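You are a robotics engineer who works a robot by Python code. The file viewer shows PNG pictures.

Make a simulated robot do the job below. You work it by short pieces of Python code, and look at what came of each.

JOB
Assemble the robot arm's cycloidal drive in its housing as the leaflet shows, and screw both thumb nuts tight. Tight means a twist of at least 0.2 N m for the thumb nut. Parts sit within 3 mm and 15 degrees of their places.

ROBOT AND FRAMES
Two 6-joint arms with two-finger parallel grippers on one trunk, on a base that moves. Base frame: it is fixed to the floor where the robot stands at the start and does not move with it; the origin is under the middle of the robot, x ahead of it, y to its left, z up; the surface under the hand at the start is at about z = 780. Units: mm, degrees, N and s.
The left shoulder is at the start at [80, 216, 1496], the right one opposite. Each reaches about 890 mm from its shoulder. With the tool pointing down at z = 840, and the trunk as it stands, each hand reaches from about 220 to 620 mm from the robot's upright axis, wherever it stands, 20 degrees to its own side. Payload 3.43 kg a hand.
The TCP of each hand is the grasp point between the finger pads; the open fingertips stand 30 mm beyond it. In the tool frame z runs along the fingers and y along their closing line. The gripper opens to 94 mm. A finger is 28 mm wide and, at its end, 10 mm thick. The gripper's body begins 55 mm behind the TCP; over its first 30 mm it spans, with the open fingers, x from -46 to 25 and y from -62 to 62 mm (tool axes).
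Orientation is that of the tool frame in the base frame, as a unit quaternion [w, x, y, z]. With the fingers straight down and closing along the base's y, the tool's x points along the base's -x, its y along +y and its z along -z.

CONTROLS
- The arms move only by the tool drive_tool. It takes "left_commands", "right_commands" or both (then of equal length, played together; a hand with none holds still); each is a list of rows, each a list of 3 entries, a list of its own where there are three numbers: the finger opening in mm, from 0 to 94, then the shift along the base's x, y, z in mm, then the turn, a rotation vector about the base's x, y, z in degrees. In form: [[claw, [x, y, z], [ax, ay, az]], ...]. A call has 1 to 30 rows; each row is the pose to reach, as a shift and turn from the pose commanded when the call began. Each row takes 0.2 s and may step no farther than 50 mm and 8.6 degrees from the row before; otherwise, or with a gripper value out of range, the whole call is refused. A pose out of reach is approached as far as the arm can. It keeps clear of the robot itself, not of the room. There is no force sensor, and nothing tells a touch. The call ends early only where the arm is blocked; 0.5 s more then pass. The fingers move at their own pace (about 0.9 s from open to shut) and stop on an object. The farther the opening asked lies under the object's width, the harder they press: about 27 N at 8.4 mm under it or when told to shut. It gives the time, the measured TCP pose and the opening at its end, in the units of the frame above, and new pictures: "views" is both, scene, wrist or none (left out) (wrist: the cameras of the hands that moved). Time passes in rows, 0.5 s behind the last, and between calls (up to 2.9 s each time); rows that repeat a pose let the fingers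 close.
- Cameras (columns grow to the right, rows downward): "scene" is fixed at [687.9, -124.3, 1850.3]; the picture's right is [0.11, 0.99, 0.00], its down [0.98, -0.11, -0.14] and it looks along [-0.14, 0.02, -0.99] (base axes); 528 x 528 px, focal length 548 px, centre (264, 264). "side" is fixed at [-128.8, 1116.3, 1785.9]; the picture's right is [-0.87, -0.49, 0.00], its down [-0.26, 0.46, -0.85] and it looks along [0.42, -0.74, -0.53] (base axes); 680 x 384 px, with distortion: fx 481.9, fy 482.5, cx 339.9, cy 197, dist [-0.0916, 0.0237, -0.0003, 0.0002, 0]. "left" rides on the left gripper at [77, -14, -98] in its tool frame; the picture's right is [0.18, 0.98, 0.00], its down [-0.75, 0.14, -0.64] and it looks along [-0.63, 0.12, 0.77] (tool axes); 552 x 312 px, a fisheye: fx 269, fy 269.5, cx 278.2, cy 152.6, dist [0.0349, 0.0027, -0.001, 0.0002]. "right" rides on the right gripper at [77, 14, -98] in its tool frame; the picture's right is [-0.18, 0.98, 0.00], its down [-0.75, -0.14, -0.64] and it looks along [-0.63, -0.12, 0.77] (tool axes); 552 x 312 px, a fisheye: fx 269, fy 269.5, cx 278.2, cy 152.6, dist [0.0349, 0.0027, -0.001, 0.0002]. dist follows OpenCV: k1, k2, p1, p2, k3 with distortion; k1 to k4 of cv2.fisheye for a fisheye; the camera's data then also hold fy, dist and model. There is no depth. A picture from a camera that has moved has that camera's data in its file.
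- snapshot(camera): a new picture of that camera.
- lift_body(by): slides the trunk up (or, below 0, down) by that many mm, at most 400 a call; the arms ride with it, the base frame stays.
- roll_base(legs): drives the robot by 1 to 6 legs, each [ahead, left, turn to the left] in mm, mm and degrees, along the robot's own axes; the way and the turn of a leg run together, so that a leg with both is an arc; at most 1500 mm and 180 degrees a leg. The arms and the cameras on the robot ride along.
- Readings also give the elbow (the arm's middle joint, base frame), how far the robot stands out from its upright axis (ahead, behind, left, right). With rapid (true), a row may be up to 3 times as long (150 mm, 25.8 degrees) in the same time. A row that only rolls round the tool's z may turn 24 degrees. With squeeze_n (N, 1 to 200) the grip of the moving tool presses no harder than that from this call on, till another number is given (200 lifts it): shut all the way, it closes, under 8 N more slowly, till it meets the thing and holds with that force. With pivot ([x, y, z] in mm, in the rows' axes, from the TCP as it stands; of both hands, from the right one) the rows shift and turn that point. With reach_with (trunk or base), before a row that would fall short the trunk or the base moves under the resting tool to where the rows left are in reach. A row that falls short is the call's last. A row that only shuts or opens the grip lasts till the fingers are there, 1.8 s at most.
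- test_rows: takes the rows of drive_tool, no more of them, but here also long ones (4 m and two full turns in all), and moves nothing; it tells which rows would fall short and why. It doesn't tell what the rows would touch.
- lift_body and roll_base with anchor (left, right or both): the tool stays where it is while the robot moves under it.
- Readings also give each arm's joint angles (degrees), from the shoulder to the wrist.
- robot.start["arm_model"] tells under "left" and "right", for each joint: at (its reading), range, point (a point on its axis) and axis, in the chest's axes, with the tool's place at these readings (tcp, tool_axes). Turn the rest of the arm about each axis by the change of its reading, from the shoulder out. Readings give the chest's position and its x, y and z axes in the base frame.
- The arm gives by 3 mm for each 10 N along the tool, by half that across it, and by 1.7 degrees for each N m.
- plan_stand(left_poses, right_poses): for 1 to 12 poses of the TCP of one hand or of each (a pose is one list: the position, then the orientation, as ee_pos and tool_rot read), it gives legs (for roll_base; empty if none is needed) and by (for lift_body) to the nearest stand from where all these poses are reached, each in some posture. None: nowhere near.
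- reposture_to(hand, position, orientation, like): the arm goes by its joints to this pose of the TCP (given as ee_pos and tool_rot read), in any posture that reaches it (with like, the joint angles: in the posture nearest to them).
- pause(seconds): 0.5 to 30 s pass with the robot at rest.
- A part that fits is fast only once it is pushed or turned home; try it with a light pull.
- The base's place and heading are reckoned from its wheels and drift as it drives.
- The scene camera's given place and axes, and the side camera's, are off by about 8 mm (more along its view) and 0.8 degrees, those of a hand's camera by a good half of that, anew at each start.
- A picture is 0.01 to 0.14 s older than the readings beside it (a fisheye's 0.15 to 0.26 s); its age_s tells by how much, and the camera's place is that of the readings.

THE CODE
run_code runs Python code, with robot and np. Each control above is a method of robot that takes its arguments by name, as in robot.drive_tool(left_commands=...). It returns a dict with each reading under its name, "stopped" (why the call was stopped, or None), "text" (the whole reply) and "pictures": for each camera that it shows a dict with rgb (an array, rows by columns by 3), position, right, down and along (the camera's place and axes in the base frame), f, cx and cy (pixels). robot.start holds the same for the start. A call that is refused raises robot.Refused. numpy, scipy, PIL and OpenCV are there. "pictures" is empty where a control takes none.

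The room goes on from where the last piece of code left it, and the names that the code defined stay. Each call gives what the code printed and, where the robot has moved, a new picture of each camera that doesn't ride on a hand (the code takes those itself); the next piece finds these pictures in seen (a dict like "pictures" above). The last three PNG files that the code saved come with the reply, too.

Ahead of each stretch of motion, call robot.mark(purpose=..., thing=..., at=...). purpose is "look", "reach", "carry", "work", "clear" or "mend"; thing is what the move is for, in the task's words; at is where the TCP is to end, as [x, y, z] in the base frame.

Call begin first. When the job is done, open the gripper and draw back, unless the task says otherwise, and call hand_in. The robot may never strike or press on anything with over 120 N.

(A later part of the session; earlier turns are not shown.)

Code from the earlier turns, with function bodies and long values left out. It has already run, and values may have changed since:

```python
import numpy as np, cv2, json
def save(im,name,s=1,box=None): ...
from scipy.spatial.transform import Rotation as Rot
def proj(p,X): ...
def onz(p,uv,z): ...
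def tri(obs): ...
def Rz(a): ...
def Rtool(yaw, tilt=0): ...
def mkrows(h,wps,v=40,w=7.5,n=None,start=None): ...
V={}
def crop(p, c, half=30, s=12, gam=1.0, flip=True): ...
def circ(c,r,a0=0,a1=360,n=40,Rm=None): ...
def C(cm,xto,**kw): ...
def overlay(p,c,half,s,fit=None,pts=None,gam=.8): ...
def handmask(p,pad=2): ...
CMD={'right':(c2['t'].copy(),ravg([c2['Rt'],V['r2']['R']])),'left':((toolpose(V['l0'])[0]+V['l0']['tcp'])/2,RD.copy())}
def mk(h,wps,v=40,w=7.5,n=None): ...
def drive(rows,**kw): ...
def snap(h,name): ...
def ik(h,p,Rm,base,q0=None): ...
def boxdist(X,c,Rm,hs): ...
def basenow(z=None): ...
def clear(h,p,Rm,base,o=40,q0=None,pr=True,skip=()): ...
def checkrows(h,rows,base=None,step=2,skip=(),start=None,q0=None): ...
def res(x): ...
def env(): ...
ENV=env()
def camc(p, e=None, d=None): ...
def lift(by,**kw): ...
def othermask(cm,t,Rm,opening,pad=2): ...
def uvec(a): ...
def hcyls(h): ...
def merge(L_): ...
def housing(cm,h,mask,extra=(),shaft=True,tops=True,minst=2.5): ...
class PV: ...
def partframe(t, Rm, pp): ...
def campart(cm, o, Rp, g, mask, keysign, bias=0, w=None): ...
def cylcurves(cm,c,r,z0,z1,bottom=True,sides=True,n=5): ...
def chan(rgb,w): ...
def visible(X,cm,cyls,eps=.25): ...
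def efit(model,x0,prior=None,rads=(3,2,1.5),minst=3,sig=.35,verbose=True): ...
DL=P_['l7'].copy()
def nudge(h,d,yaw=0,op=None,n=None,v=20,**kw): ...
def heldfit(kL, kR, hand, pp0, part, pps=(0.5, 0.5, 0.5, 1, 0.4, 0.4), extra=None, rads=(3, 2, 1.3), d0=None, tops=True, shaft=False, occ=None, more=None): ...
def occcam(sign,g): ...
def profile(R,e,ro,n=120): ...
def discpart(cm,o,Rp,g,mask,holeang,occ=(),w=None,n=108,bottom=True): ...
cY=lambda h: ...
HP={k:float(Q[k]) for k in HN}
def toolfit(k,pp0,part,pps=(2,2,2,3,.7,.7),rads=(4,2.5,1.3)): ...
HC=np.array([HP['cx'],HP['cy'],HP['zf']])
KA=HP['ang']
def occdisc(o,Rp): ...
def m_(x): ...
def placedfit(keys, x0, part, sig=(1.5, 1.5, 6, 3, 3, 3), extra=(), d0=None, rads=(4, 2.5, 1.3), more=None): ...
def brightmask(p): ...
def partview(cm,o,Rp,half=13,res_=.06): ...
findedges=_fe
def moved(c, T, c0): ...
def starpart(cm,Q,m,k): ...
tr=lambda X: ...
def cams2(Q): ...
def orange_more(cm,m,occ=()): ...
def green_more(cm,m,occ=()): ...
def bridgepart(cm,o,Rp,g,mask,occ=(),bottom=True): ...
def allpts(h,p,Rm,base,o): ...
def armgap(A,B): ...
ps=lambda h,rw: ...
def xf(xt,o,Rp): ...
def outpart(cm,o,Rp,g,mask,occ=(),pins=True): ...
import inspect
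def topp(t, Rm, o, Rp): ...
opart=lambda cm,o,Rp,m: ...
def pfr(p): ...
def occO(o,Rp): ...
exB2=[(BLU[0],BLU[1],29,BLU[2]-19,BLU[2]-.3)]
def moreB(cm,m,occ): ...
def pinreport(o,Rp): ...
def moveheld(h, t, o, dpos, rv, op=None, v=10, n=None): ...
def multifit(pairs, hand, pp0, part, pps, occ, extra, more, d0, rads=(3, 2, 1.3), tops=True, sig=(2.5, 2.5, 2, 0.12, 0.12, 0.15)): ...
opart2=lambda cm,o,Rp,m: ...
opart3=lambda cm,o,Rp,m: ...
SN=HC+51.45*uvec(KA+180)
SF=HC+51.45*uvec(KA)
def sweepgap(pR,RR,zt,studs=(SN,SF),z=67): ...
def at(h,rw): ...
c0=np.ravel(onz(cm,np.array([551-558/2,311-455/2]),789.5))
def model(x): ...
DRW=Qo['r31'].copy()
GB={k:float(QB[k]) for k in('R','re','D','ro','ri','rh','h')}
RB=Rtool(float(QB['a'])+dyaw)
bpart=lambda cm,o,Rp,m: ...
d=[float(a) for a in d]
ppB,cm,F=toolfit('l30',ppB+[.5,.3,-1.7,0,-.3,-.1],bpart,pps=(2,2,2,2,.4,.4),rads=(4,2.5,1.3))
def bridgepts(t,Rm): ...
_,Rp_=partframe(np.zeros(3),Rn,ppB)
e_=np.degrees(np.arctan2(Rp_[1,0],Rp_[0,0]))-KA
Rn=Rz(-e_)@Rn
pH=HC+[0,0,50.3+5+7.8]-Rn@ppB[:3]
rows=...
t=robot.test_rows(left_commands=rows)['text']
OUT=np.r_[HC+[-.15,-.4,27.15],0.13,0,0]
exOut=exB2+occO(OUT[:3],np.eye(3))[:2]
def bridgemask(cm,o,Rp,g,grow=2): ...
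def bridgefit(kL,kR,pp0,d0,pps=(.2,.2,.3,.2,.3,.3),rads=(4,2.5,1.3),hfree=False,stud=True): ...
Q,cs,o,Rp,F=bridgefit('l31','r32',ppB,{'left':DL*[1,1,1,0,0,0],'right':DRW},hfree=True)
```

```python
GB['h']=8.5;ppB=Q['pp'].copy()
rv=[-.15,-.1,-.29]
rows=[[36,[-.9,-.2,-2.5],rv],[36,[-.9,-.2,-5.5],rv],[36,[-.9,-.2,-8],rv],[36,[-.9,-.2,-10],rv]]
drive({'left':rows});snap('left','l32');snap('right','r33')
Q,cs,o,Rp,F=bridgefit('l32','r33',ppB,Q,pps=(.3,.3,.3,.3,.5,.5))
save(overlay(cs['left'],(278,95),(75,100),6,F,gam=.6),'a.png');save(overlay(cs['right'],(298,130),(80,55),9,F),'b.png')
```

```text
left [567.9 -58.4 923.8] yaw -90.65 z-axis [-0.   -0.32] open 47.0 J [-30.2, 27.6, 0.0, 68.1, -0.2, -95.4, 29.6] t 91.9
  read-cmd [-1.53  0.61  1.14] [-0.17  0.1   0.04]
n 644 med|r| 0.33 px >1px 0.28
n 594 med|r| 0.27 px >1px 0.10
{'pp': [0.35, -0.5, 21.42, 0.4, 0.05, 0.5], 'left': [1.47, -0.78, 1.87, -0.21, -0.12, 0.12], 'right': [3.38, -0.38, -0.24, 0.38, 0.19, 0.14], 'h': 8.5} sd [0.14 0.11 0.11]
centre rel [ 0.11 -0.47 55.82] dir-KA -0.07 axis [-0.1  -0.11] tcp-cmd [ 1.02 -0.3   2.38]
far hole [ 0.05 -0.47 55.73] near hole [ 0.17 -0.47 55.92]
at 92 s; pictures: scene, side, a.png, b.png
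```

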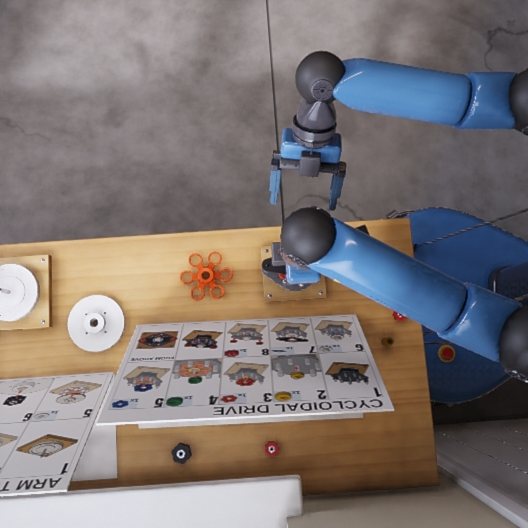

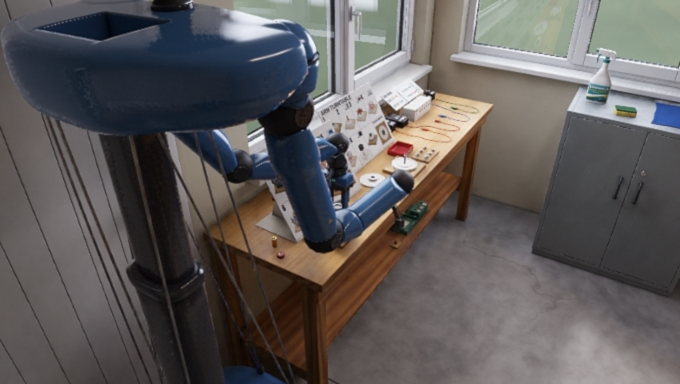

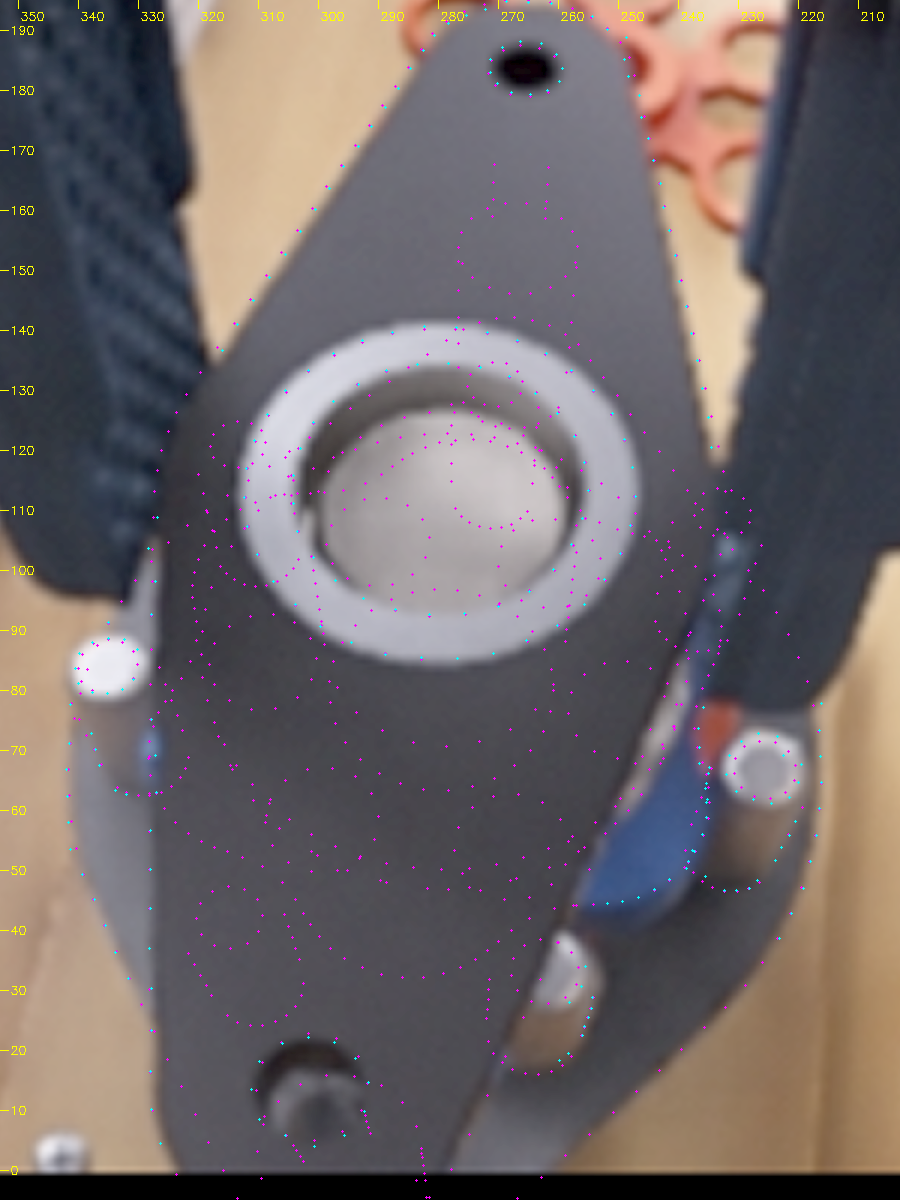

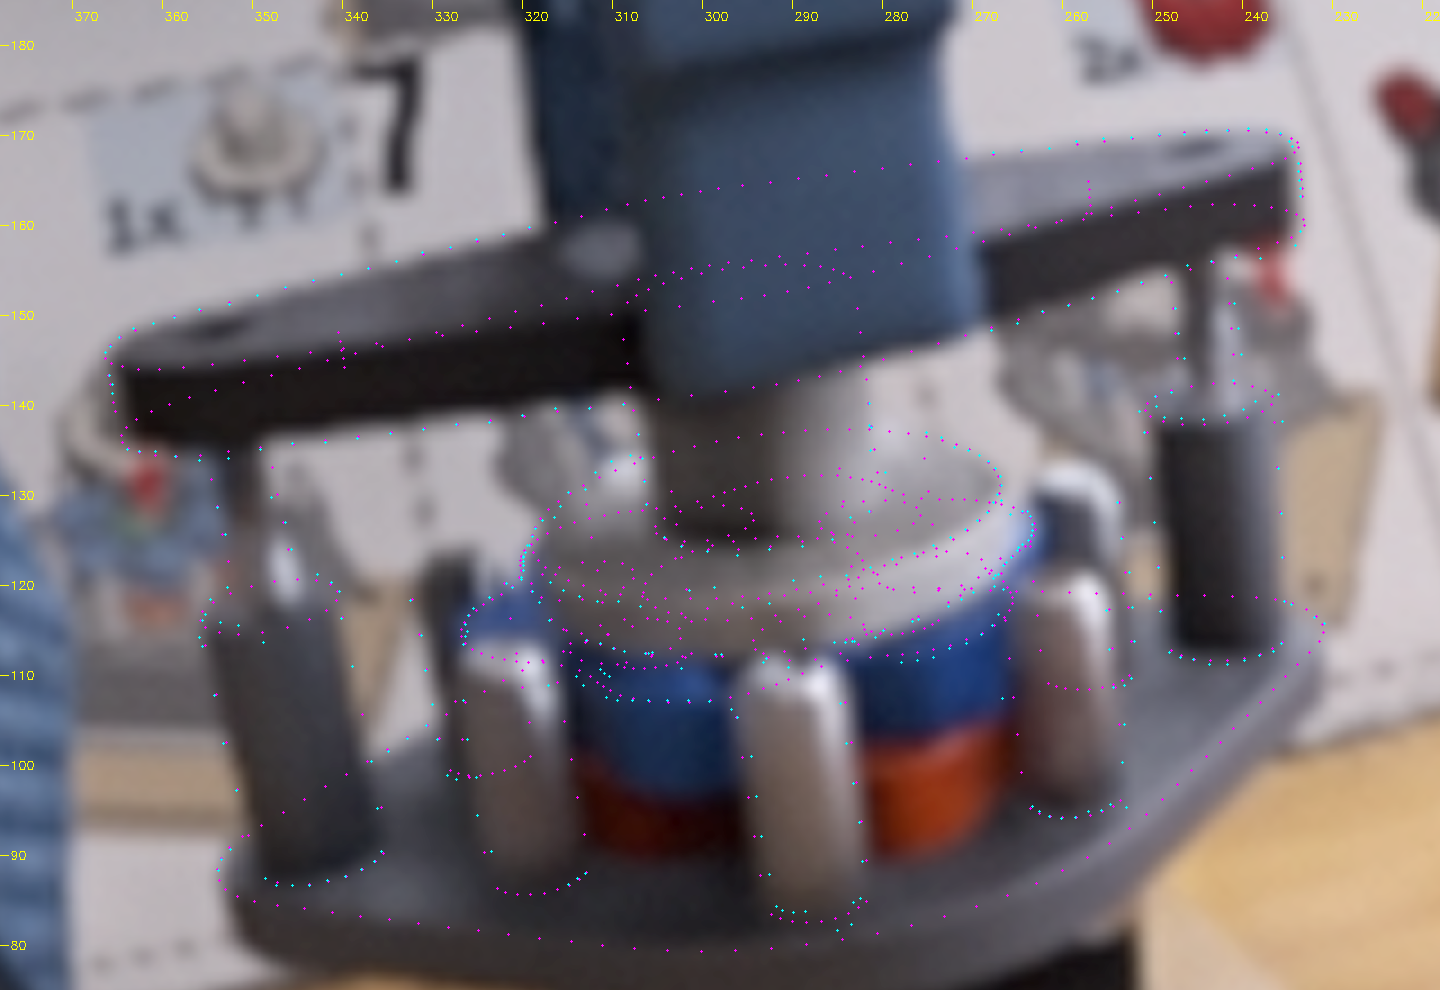

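```python
z3=[0,0,.05]
drive({'left':[[36,[-.1,.3,-1.5],z3],[36,[-.1,.3,-4],z3],[36,[-.1,.3,-7],z3],[36,[-.1,.3,-10],z3]]});snap('left','l33');snap('right','r34')
Q,cs,o,Rp,F=bridgefit('l33','r34',ppB,Q,pps=(.3,.3,.3,.3,.5,.5))
save(overlay(cs['left'],(278,95),(75,100),6,F,gam=.6),'a.png');save(overlay(cs['right'],(298,130),(80,55),9,F),'b.png')
```

```text
left [567.  -58.2 913.4] yaw -90.65 z-axis [-0.   -0.32] open 47.0 J [-30.3, 27.7, 0.0, 66.0, -0.2, -93.5, 29.6] t 93.0
  read-cmd [-2.33  0.51  0.74] [-0.17  0.1  -0.01]
n 601 med|r| 0.36 px >1px 0.31
n 546 med|r| 0.26 px >1px 0.08
{'pp': [0.25, -0.49, 21.65, 0.37, 0.19, 0.59], 'left': [1.22, 0.06, 2.95, -0.29, -0.32, 0.24], 'right': [3.13, -0.49, -0.51, 0.31, 0.16, 0.11], 'h': 8.5} sd [0.12 0.1  0.11]
centre rel [-0.19  0.25 46.61] dir-KA 0.06 axis [-0.19 -0.09] tcp-cmd [0.73 0.26 3.38]
far hole [-0.14  0.25 46.53] near hole [-0.25  0.25 46.69]
at 93 s; pictures: scene, side, a.png, b.png
```

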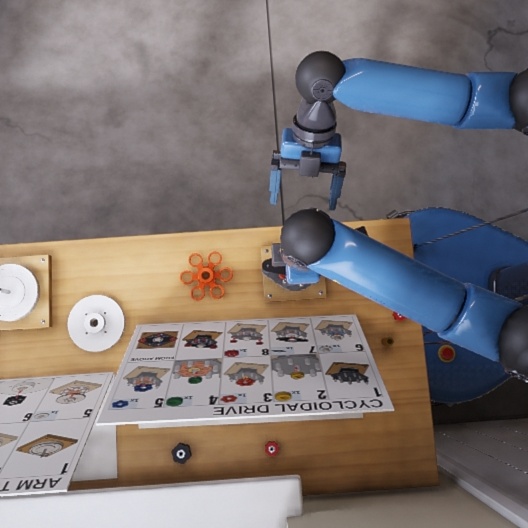

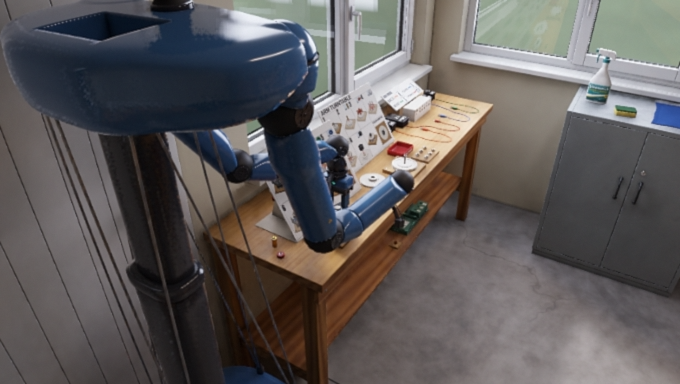

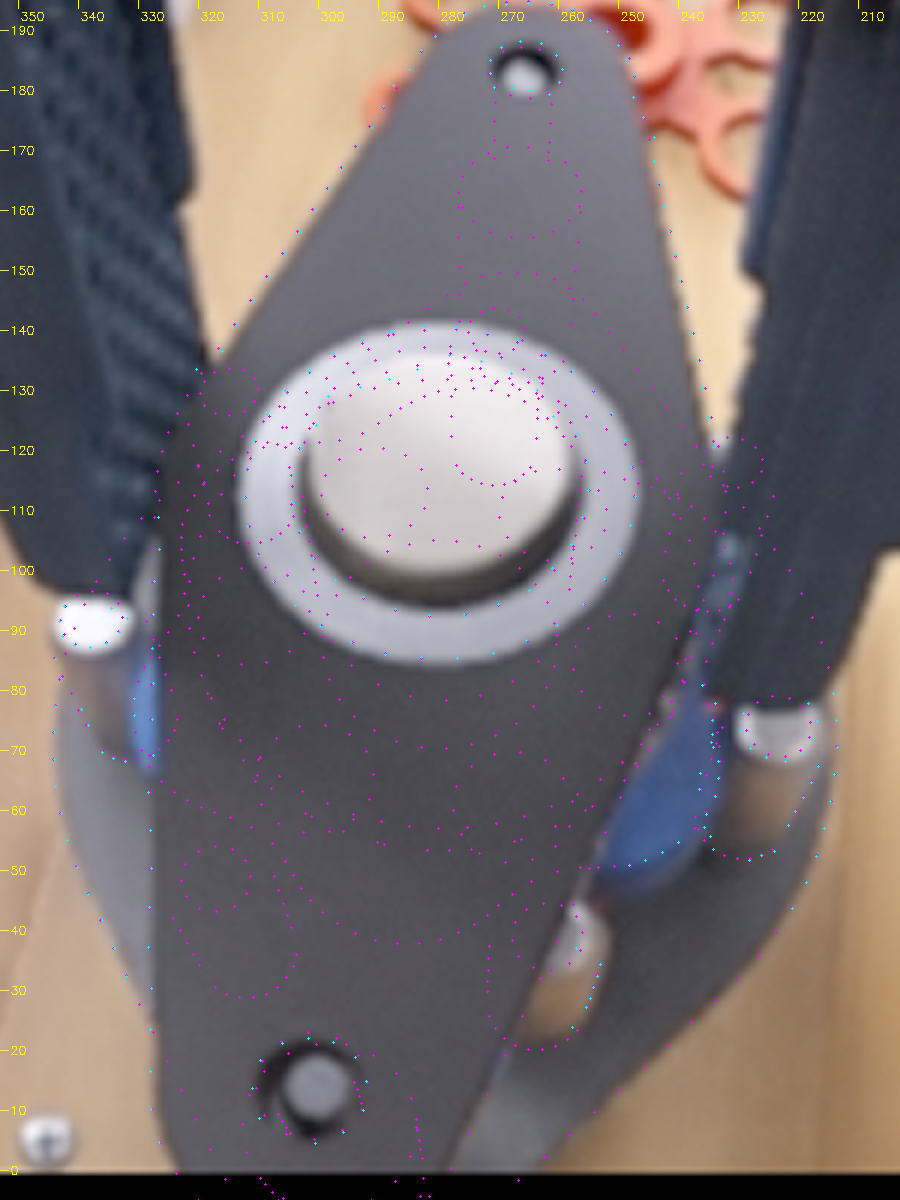

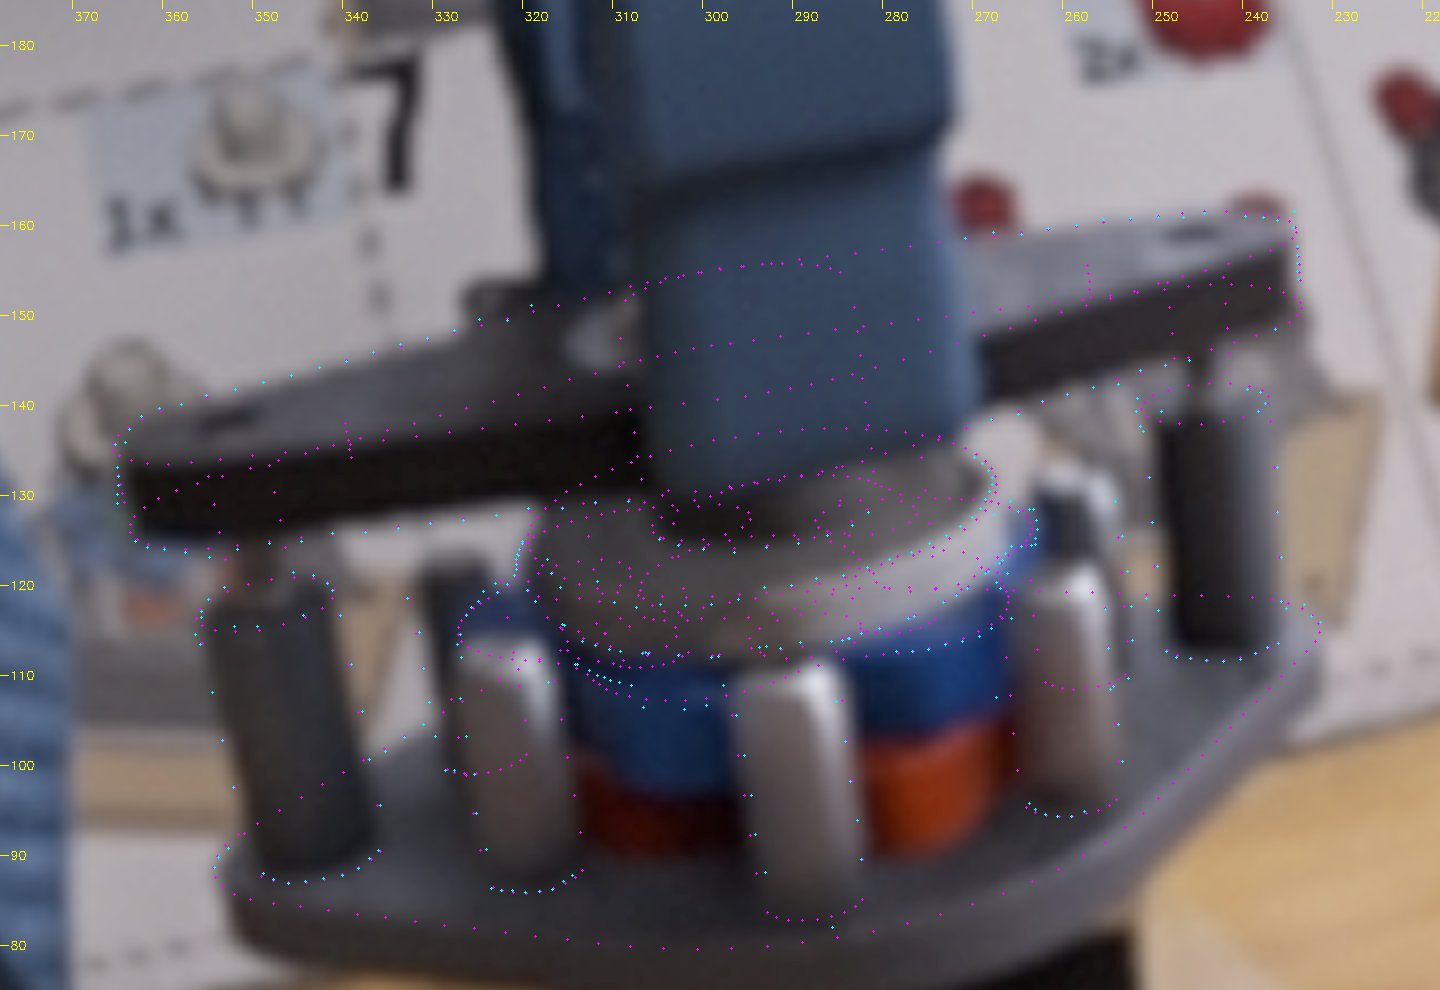

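```python
z3=[0,0,0]
drive({'left':[[36,[.1,-.1,-2.5],z3],[36,[.15,-.2,-6],z3],[36,[.15,-.2,-9],z3],[36,[.15,-.2,-11.4],z3]]});snap('left','l34');snap('right','r35')
Q,cs,o,Rp,F=bridgefit('l34','r35',ppB,Q,pps=(.3,.3,.5,.3,.5,.5))
save(overlay(cs['left'],(278,95),(75,100),6,F,gam=.6),'a.png');save(overlay(cs['right'],(298,130),(80,55),9,F),'b.png')
```

```text
left [567.2 -59.5 905.9] yaw -90.65 z-axis [-0.08 -0.57] open 47.0 J [-30.2, 28.0, 0.0, 64.0, -0.2, -91.7, 29.6] t 94.1
  read-cmd [-2.28 -0.59  4.64] [-0.42  0.18 -0.01]
n 479 med|r| 0.51 px >1px 0.35
n 421 med|r| 0.28 px >1px 0.08
{'pp': [0.23, -0.48, 21.78, 0.37, 0.52, 1.0], 'left': [0.73, -0.32, 3.12, -0.22, -0.47, 0.11], 'right': [4.03, -1.09, 0.65, 0.51, 0.27, 0.13], 'h': 8.5} sd [0.11 0.1  0.12]
centre rel [-0.42 -0.44 37.14] dir-KA -0.11 axis [ 0.   -0.48] tcp-cmd [ 0.29 -0.19  5.45]
far hole [-0.52 -0.43 36.71] near hole [-0.32 -0.44 37.56]
at 94 s; pictures: scene, side, a.png, b.png
```

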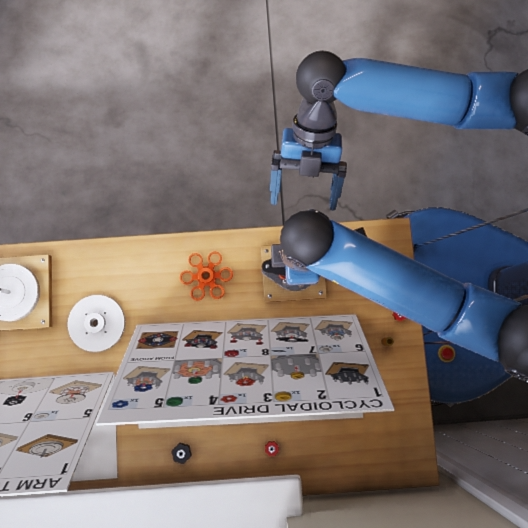

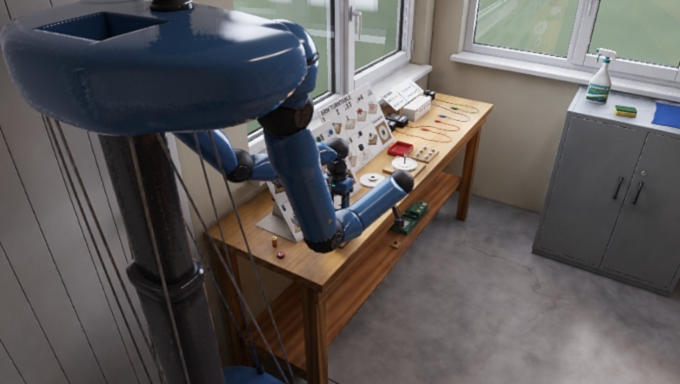

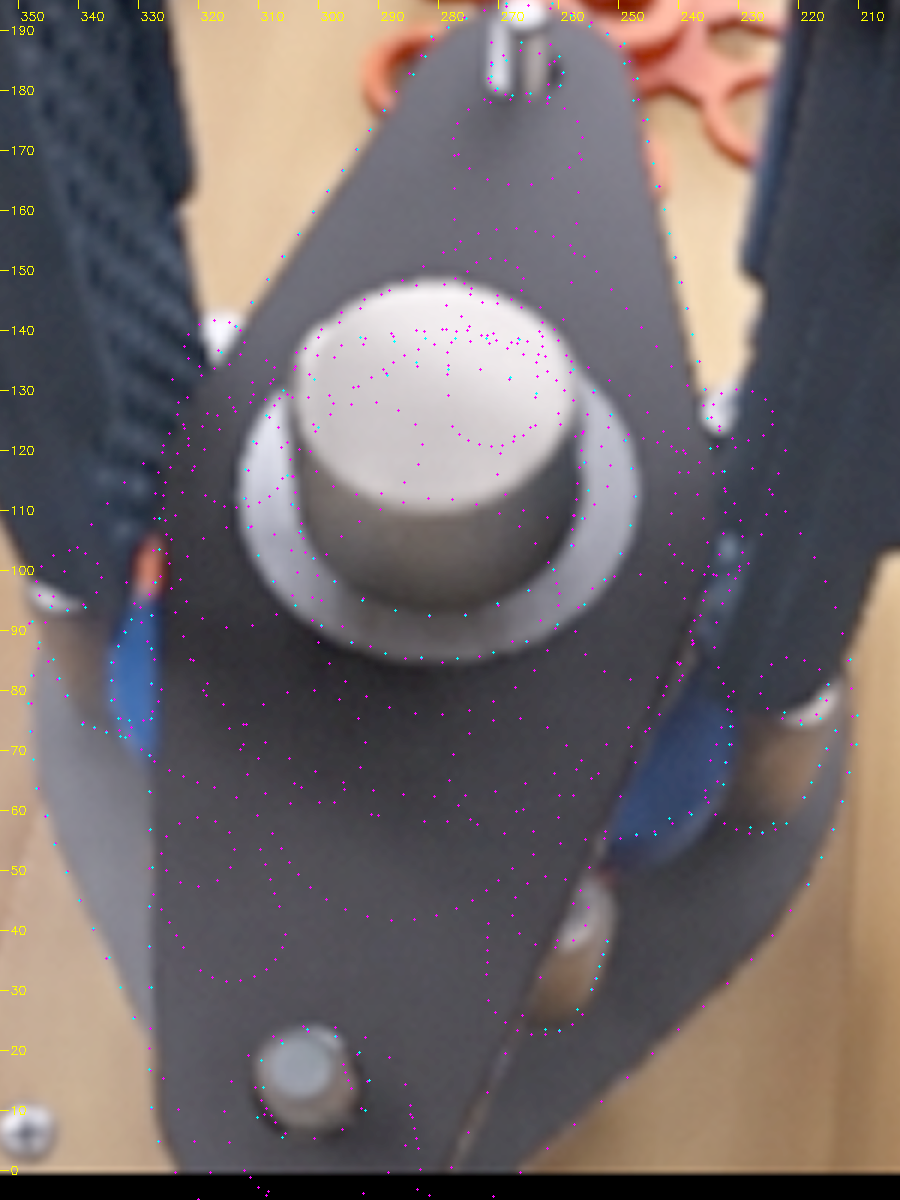

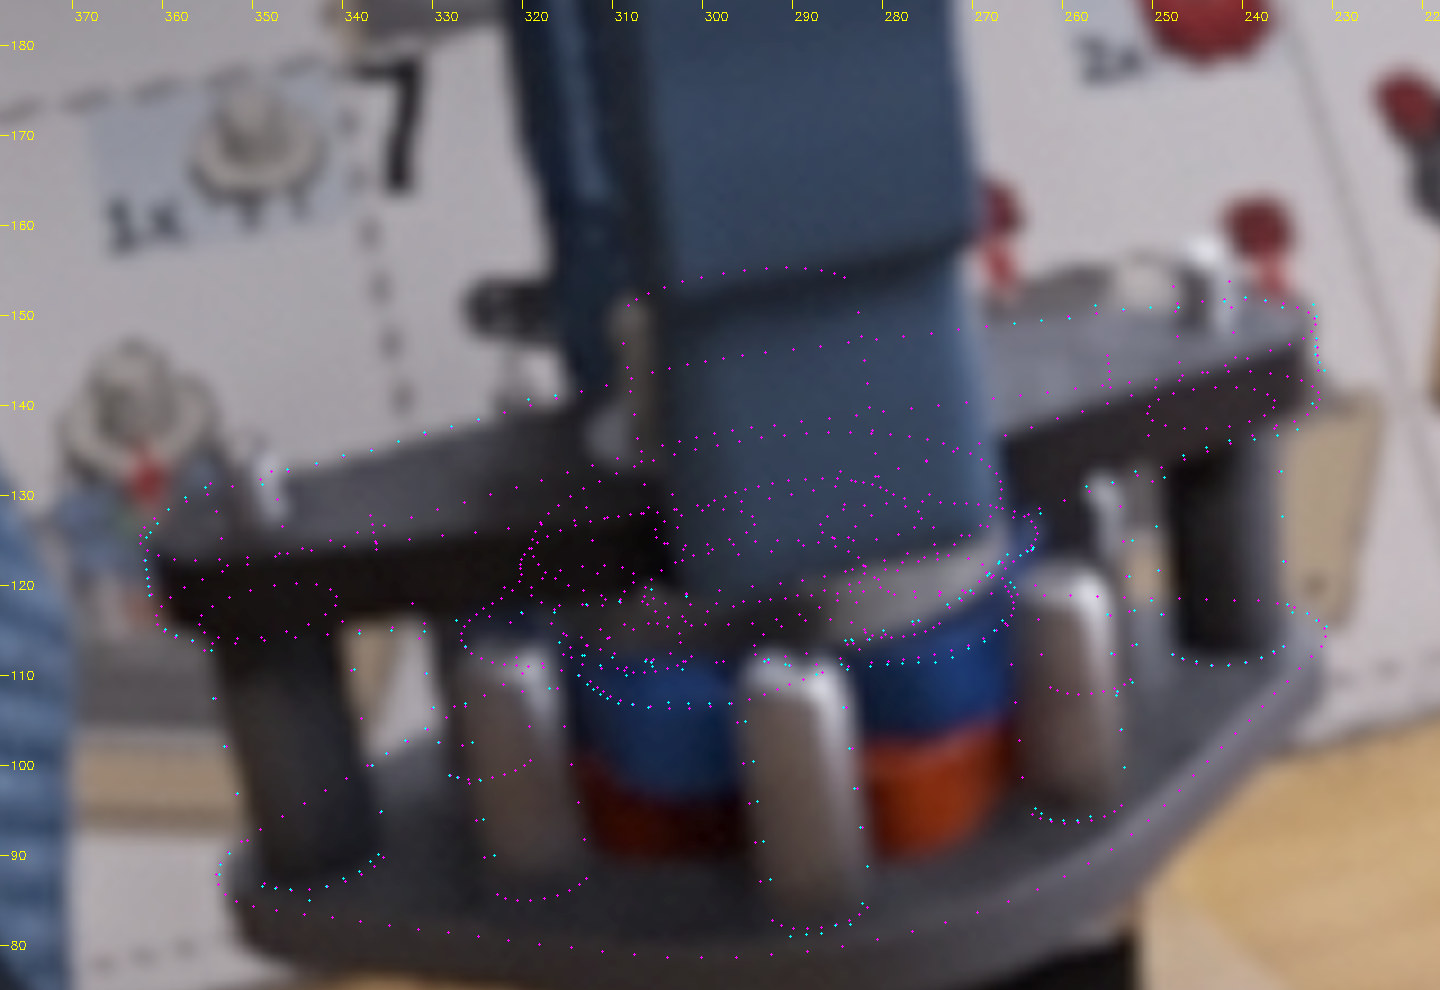

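```python
cmr=cs['right'];print('nut1 from right cam',onz(cmr,np.array([446,61.5]),794.5))
N1=np.array([668.7,139.5,794.])
robot.mark(purpose='clear',thing='black bridge',at=[float(a) for a in CMD['left'][0]+[0,0,38]])
drive({'left':[[58,[0,0,2],[0,0,0]],[60,[0,0,3],[0,0,0]],[60,[0,0,12],[0,0,0]],[60,[0,1,28],[0,0,0]],[60,[0,4,38],[0,0,0]]]})
snap('right','r36');snap('left','l35')
Rn=Rtool(18)
rows=mk('left',[([590,45,935],Rtool(-45),52),([645,122,890],Rtool(5),46),([N1[0]-3,N1[1]-1,858],Rn,44)],v=26,w=8)
checkrows('left',rows);t=robot.test_rows(left_commands=rows)['text'];print(t)
print([round(armgap(allpts('left',*at('left',rw),basenow(),60),allpts('right',*CMD['right'],basenow(),94))) for rw in rows])
save(np.vstack([V['l35']['rgb'][::-1,::-1],V['r36']['rgb'][::-1,::-1]]),'a.png',2)
```

```text
nut1 from right cam [657.52 136.22 794.5 ]
left [568.  -54.2 941.8] yaw -90.81 z-axis [ 0.08 -0.57] open 59.8 J [-30.5, 26.9, 0.0, 72.2, -0.3, -98.8, 29.8] t 95.6
  read-cmd [-1.48  0.71  2.54] [-0.42  0.02 -0.17]
left 15 rows; min [((10.0, 'fing', 'housing'), 5, np.float64(0.0)), ((12.0, 'fing', 'housing'), 4, np.float64(0.0))] max err 0.0 end q [-33.  -9.   0. 103.   0. -94. 141.]
every row is in reach
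[59, 52, 50, 52, 56, 62, 71, 83, 97, 112, 115, 118, 123, 125, 127]
at 96 s; pictures: scene, side, a.png
```

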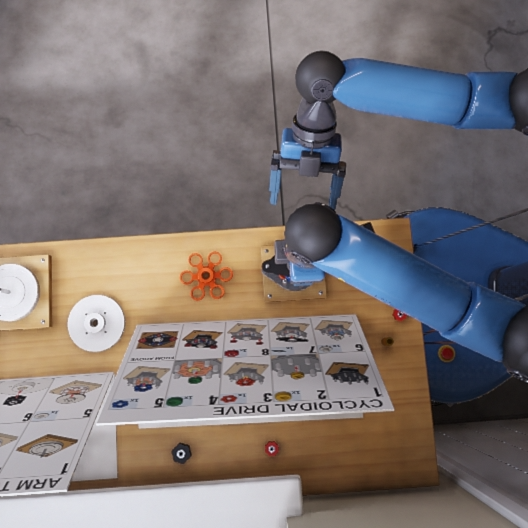

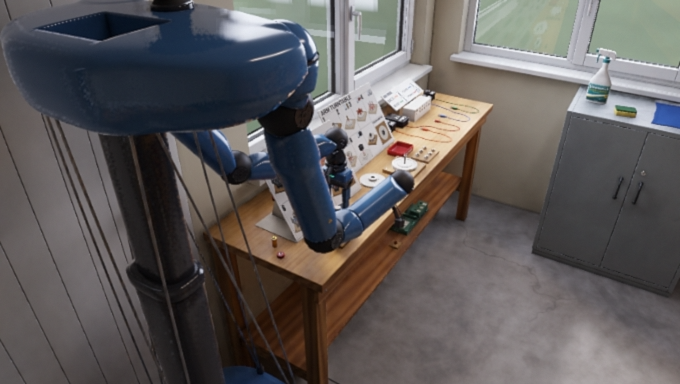

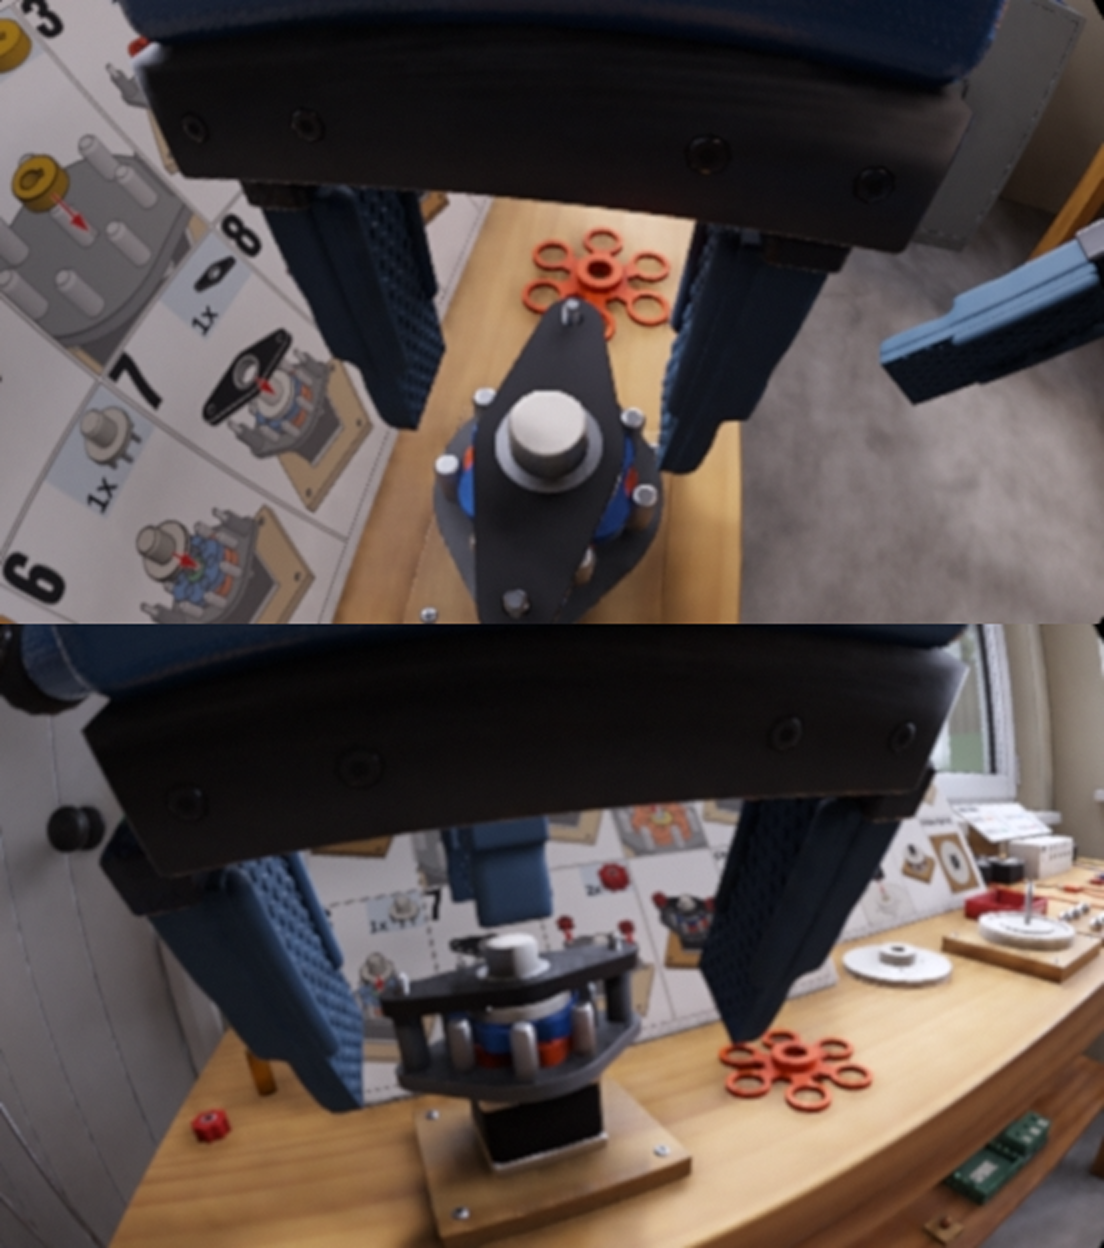

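```python
def placedbridge(kL,kR,d0,rads=(4,2.5,1.3),x0=None):
    pv=PV();pv.add('p',np.r_[HC+[-.2,-.2,36.4],KA,0,0] if x0 is None else x0,(1,1,2,1,1,1));pv.add('left',d0['left'],(2.5,2.5,2,.15,.15,.2));pv.add('right',d0['right'],(2,2,2,.15,.15,.15))
    ks={'left':kL,'right':kR};x=np.array(pv.x)
    def cams(Q): return {h:camc(V[k],None,Q[h]) for h,k in ks.items()}
    for rr in((rads[0],),rads[1:]):
        Q=pv.get(x);c0=cams(Q);o,Rp=pfr(Q['p'])
        m={'left':V[kL]['mask'],'right':othermask(c0['right'],c0['left']['t'],c0['left']['Rt'],V[kL]['open'],0)|V[kR]['mask']}
        mb={h:m[h]|bridgemask(c0[h],o,Rp,GB) for h in m}
        def model(x):
            Q=pv.get(x);cs=cams(Q);o,Rp=pfr(Q['p']);out=[]
            for h,cm in cs.items():
                out+=housing(cm,HP,mb[h],exOut,tops=h=='left',shaft=False)+moreB(cm,mb[h],exOut[1:])+bridgepart(cm,o,Rp,GB,m[h],occ=exOut[2:])[:3 if h=='left' else 2]
            return out
        x,sd_,F=efit(model,x,pv.prior,rads=rr)
    Q=pv.get(x);print({k:np.round(v,2).tolist() for k,v in Q.items()},'rel',Q['p'][:3]-HC);return Q,cams(Q),F
Qb,csb,F=placedbridge('l35','r36',{'left':np.array([1,-.3,1.5,-.1,-.1,.1]),'right':np.array([3.4,-.4,-.3,.35,.15,.1])})
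save(overlay(csb['right'],(298,130),(80,55),9,F),'b.png');BR=Qb['p'].copy()
robot.mark(purpose='reach',thing='red thumb nut',at=[668.7,139.5,815.])
drive({'left':rows});snap('left','l36');cm=camc(V['l36']);uv=proj(cm,N1[None])[0];print(uv)
save(crop(cm,uv,(45,40),12,.7)[0],'a.png')
```

```text
n 495 med|r| 0.37 px >1px 0.29
n 442 med|r| 0.26 px >1px 0.08
{'p': [569.5, -58.97, 884.55, -90.36, 0.57, -0.6], 'left': [1.14, -0.17, 1.62, -0.16, -0.17, 0.11], 'right': [4.13, -0.66, 0.15, 0.53, 0.2, 0.09]} rel [-0.4  -0.33 36.76]
left [664.7 138.5 860.1] yaw 18.06 z-axis [-0.02  0.11] open 44.0 J [-33.2, -8.4, 0.0, 103.3, 0.0, -94.9, 141.4] t 99.2
  read-cmd [-1.   0.   2.1] [0.11 0.02 0.06]
[278.76  84.27]
at 99 s; pictures: scene, side, b.png, a.png
```

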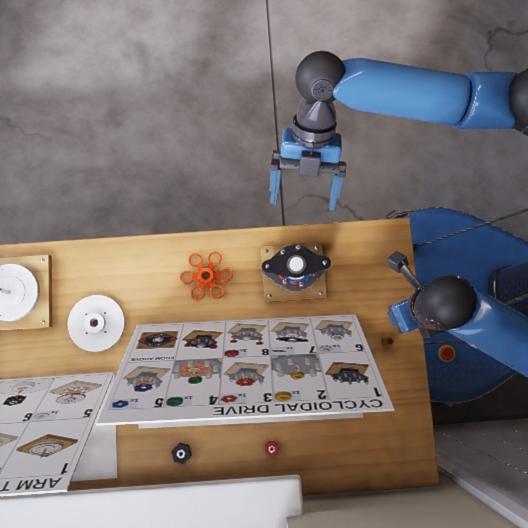

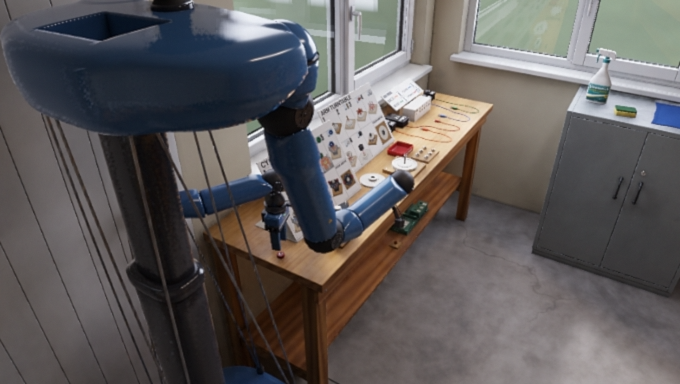

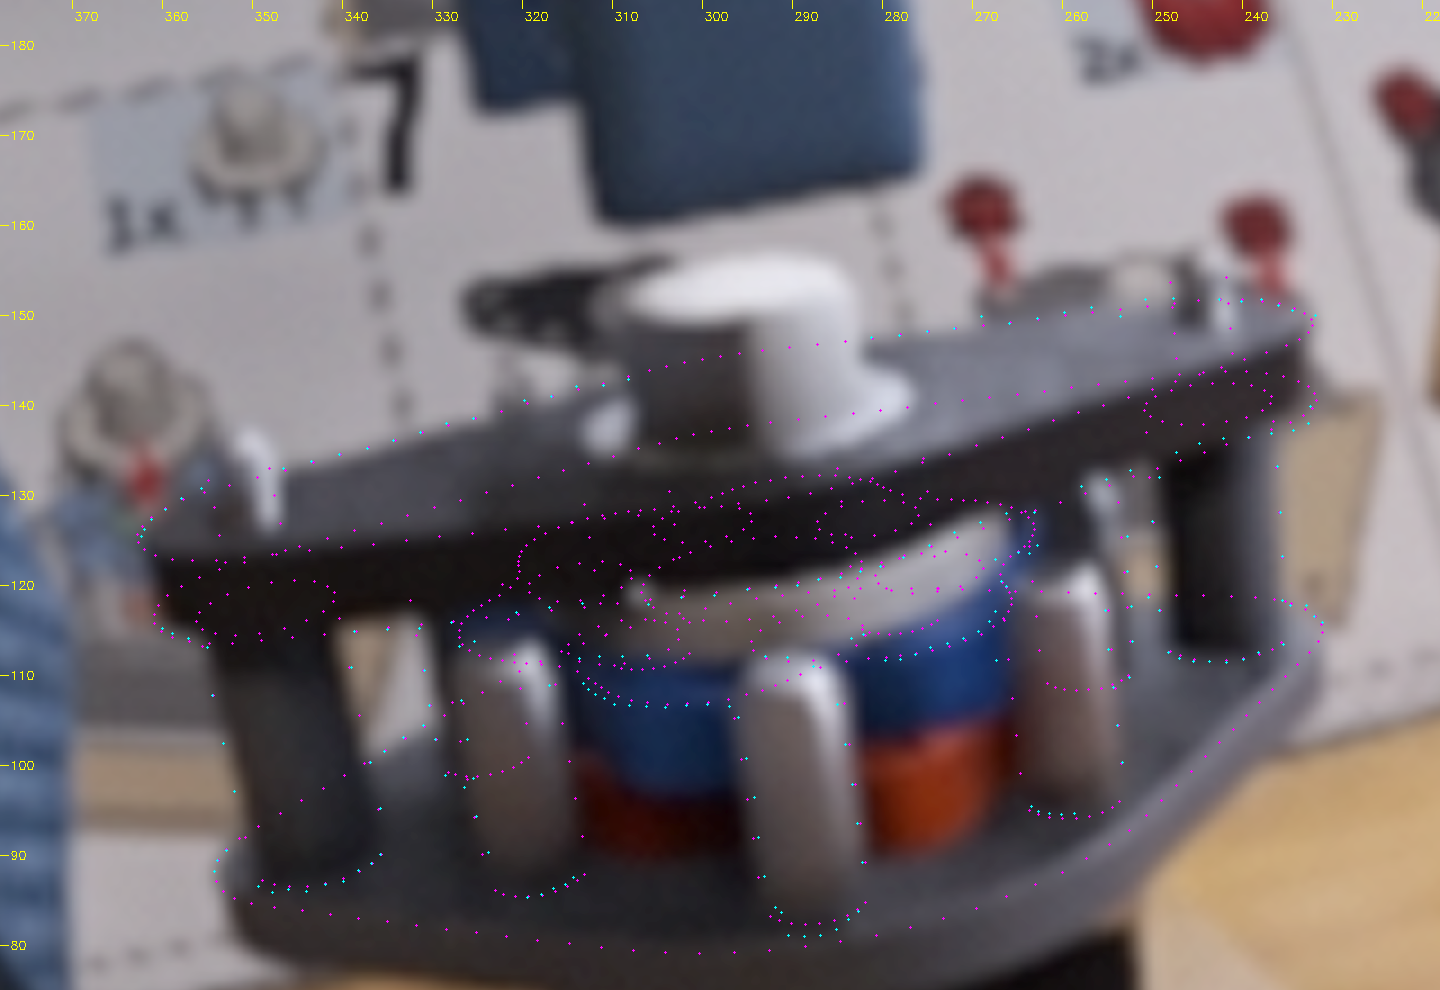

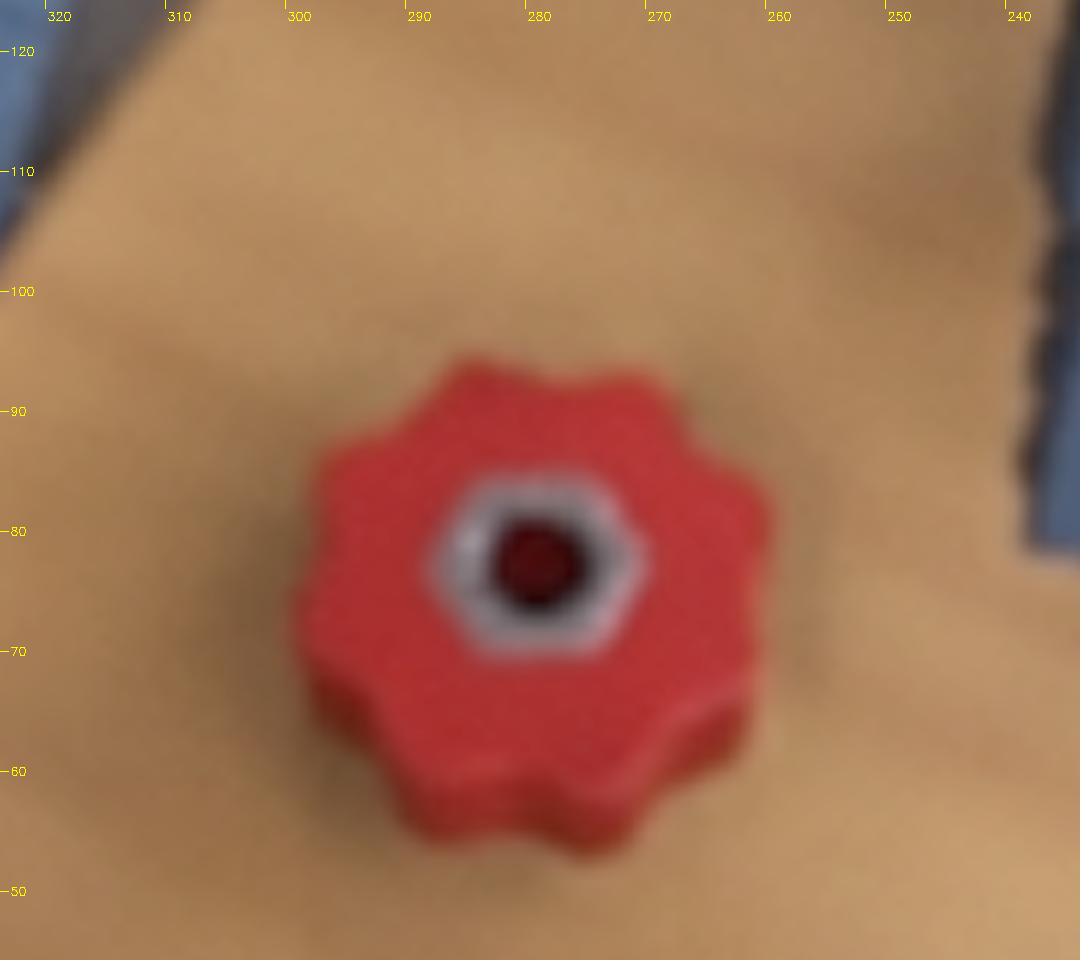

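```python
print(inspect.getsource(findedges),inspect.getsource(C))
WR=np.array([1,-1.,0])
def nutprof(g,n=64):
    th=np.arange(n)*2*np.pi/n;r=g['r0']+g['am']*np.cos(8*th);dr=-8*g['am']*np.sin(8*th)
    U=np.stack([np.cos(th),np.sin(th),0*th],1);W=np.stack([-np.sin(th),np.cos(th),0*th],1)
    T=dr[:,None]*U+r[:,None]*W;T/=np.linalg.norm(T,axis=1,keepdims=True);return r[:,None]*U,T,np.stack([T[:,1],-T[:,0],0*th],1),U
def nutpart(cm,o,Rp,g,mask,occ=(),hole=True,near=True,n=64):
    P,T,O,U=nutprof(g,n);P=P@Rp.T+o;T=T@Rp.T;O=O@Rp.T;U=U@Rp.T
    v=cm['position']-P;v=v-np.outer(v@Rp[:,2],Rp[:,2]);v/=np.linalg.norm(v,axis=1,keepdims=True);fa=np.sum(O*v,1);fu=np.sum(U*v,1)
    out=[C(cm,(P,T,O),mask=mask,ok=(fa<-.1)&(fu<-.1)&visible(P,cm,occ),minst=3)]
    Pb=P-Rp[:,2]*g['h'];out.append(C(cm,(Pb,T,O),mask=mask,ok=(fa>.3)&(fu>.45)&visible(Pb,cm,occ),minst=2.5,wt=.7))
    if hole:
        xt=circ(o+Rp[:,2]*g['dz'],g['rb'],n=16,Rm=Rp);out.append(C(cm,xt,mask=mask,minst=3))
    return out
cm=camc(V['l36']);cr=csb['right']
c0=tri([cm,cr],[np.array([278.9,77.]),np.array([446.,62.5])]) if True else None
print(c0)
```

```text
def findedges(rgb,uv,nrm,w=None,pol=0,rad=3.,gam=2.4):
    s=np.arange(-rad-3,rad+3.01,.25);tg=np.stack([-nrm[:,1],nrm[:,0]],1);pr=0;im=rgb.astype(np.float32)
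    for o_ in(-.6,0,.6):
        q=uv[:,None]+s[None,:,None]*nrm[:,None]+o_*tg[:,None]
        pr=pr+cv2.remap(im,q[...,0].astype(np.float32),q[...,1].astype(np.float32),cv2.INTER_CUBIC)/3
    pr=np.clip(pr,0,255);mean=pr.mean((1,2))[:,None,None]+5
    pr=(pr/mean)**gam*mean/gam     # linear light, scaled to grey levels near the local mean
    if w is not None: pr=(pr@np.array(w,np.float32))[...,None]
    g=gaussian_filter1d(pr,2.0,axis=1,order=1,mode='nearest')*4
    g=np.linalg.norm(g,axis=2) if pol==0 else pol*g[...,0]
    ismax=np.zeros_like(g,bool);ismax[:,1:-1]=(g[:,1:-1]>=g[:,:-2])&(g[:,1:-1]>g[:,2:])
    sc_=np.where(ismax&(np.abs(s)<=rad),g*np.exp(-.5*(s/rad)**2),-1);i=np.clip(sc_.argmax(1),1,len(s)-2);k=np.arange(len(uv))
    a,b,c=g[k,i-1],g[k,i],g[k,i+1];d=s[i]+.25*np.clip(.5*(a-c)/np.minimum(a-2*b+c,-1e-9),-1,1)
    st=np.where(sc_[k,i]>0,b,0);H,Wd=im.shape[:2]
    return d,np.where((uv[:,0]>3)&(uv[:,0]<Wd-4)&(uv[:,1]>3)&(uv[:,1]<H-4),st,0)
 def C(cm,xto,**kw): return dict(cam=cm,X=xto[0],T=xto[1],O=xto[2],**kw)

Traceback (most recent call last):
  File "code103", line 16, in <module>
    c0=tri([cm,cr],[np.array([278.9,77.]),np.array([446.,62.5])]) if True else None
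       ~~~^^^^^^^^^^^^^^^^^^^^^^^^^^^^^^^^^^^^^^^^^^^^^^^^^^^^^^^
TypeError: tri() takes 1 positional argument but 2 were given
at 99 s; pictures: none, as the robot has not moved
```

```python
cm=camc(V['l36']);cr=csb['right']
c0=np.ravel(onz(cm,np.array([278.9,77.]),793.5));print(c0)
lob=np.ravel(onz(cm,np.array([284.3,94.3]),793.5));a0=np.degrees(np.arctan2(*(lob-c0)[1::-1]));print(a0,np.linalg.norm(lob-c0))
pv=PV();pv.add('c',c0,[3,3,2]);pv.add('a',a0,10);pv.add('dr',[0,0,0.],[1.2,1.2,1.2])
for k,(v,s) in dict(r0=(12.7,1),am=(.8,.5),h=(11,2),rb=(3,.5),dz=(0,1)).items(): pv.add(k,v,s)
def model(x):
    Q=pv.get(x);c2=dict(cr,position=cr['position']+Q['dr'])
    return nutpart(cm,Q['c'],Rz(Q['a']),Q,V['l36']['mask'])+nutpart(c2,Q['c'],Rz(Q['a']),Q,None,hole=False,n=32)
x,sd_,F=efit(model,pv.x,pv.prior,rads=(3,2,1.3));QN=pv.get(x);print(QN,sd_,cm['t'],CMD['left'][0])
save(np.hstack([overlay(cm,(279,75),(30,30),14,F),overlay(cr,(446,60),(21,21),20,F)]),'a.png')
```

```text
[664.27 137.21 793.5 ]
44.32705524551317 13.175465428562523
n 79 med|r| 0.21 px >1px 0.03
{'c': array([663.88, 136.8 , 794.99]), 'a': np.float64(44.940393615178714), 'dr': array([ 0.45, -1.87, -0.45]), 'r0': np.float64(12.417714985519687), 'am': np.float64(0.8667327619012906), 'h': np.float64(11.737772501665257), 'rb': np.float64(3.5210996135311308), 'dz': np.float64(-0.1777483103467864)} [0.47 0.26 1.25 0.66 1.07 0.52 0.92 0.14 0.07 0.37 0.07 0.3 ] [665.6  138.52 859.15] [665.7 138.5 858. ]
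at 99 s; pictures: a.png
```

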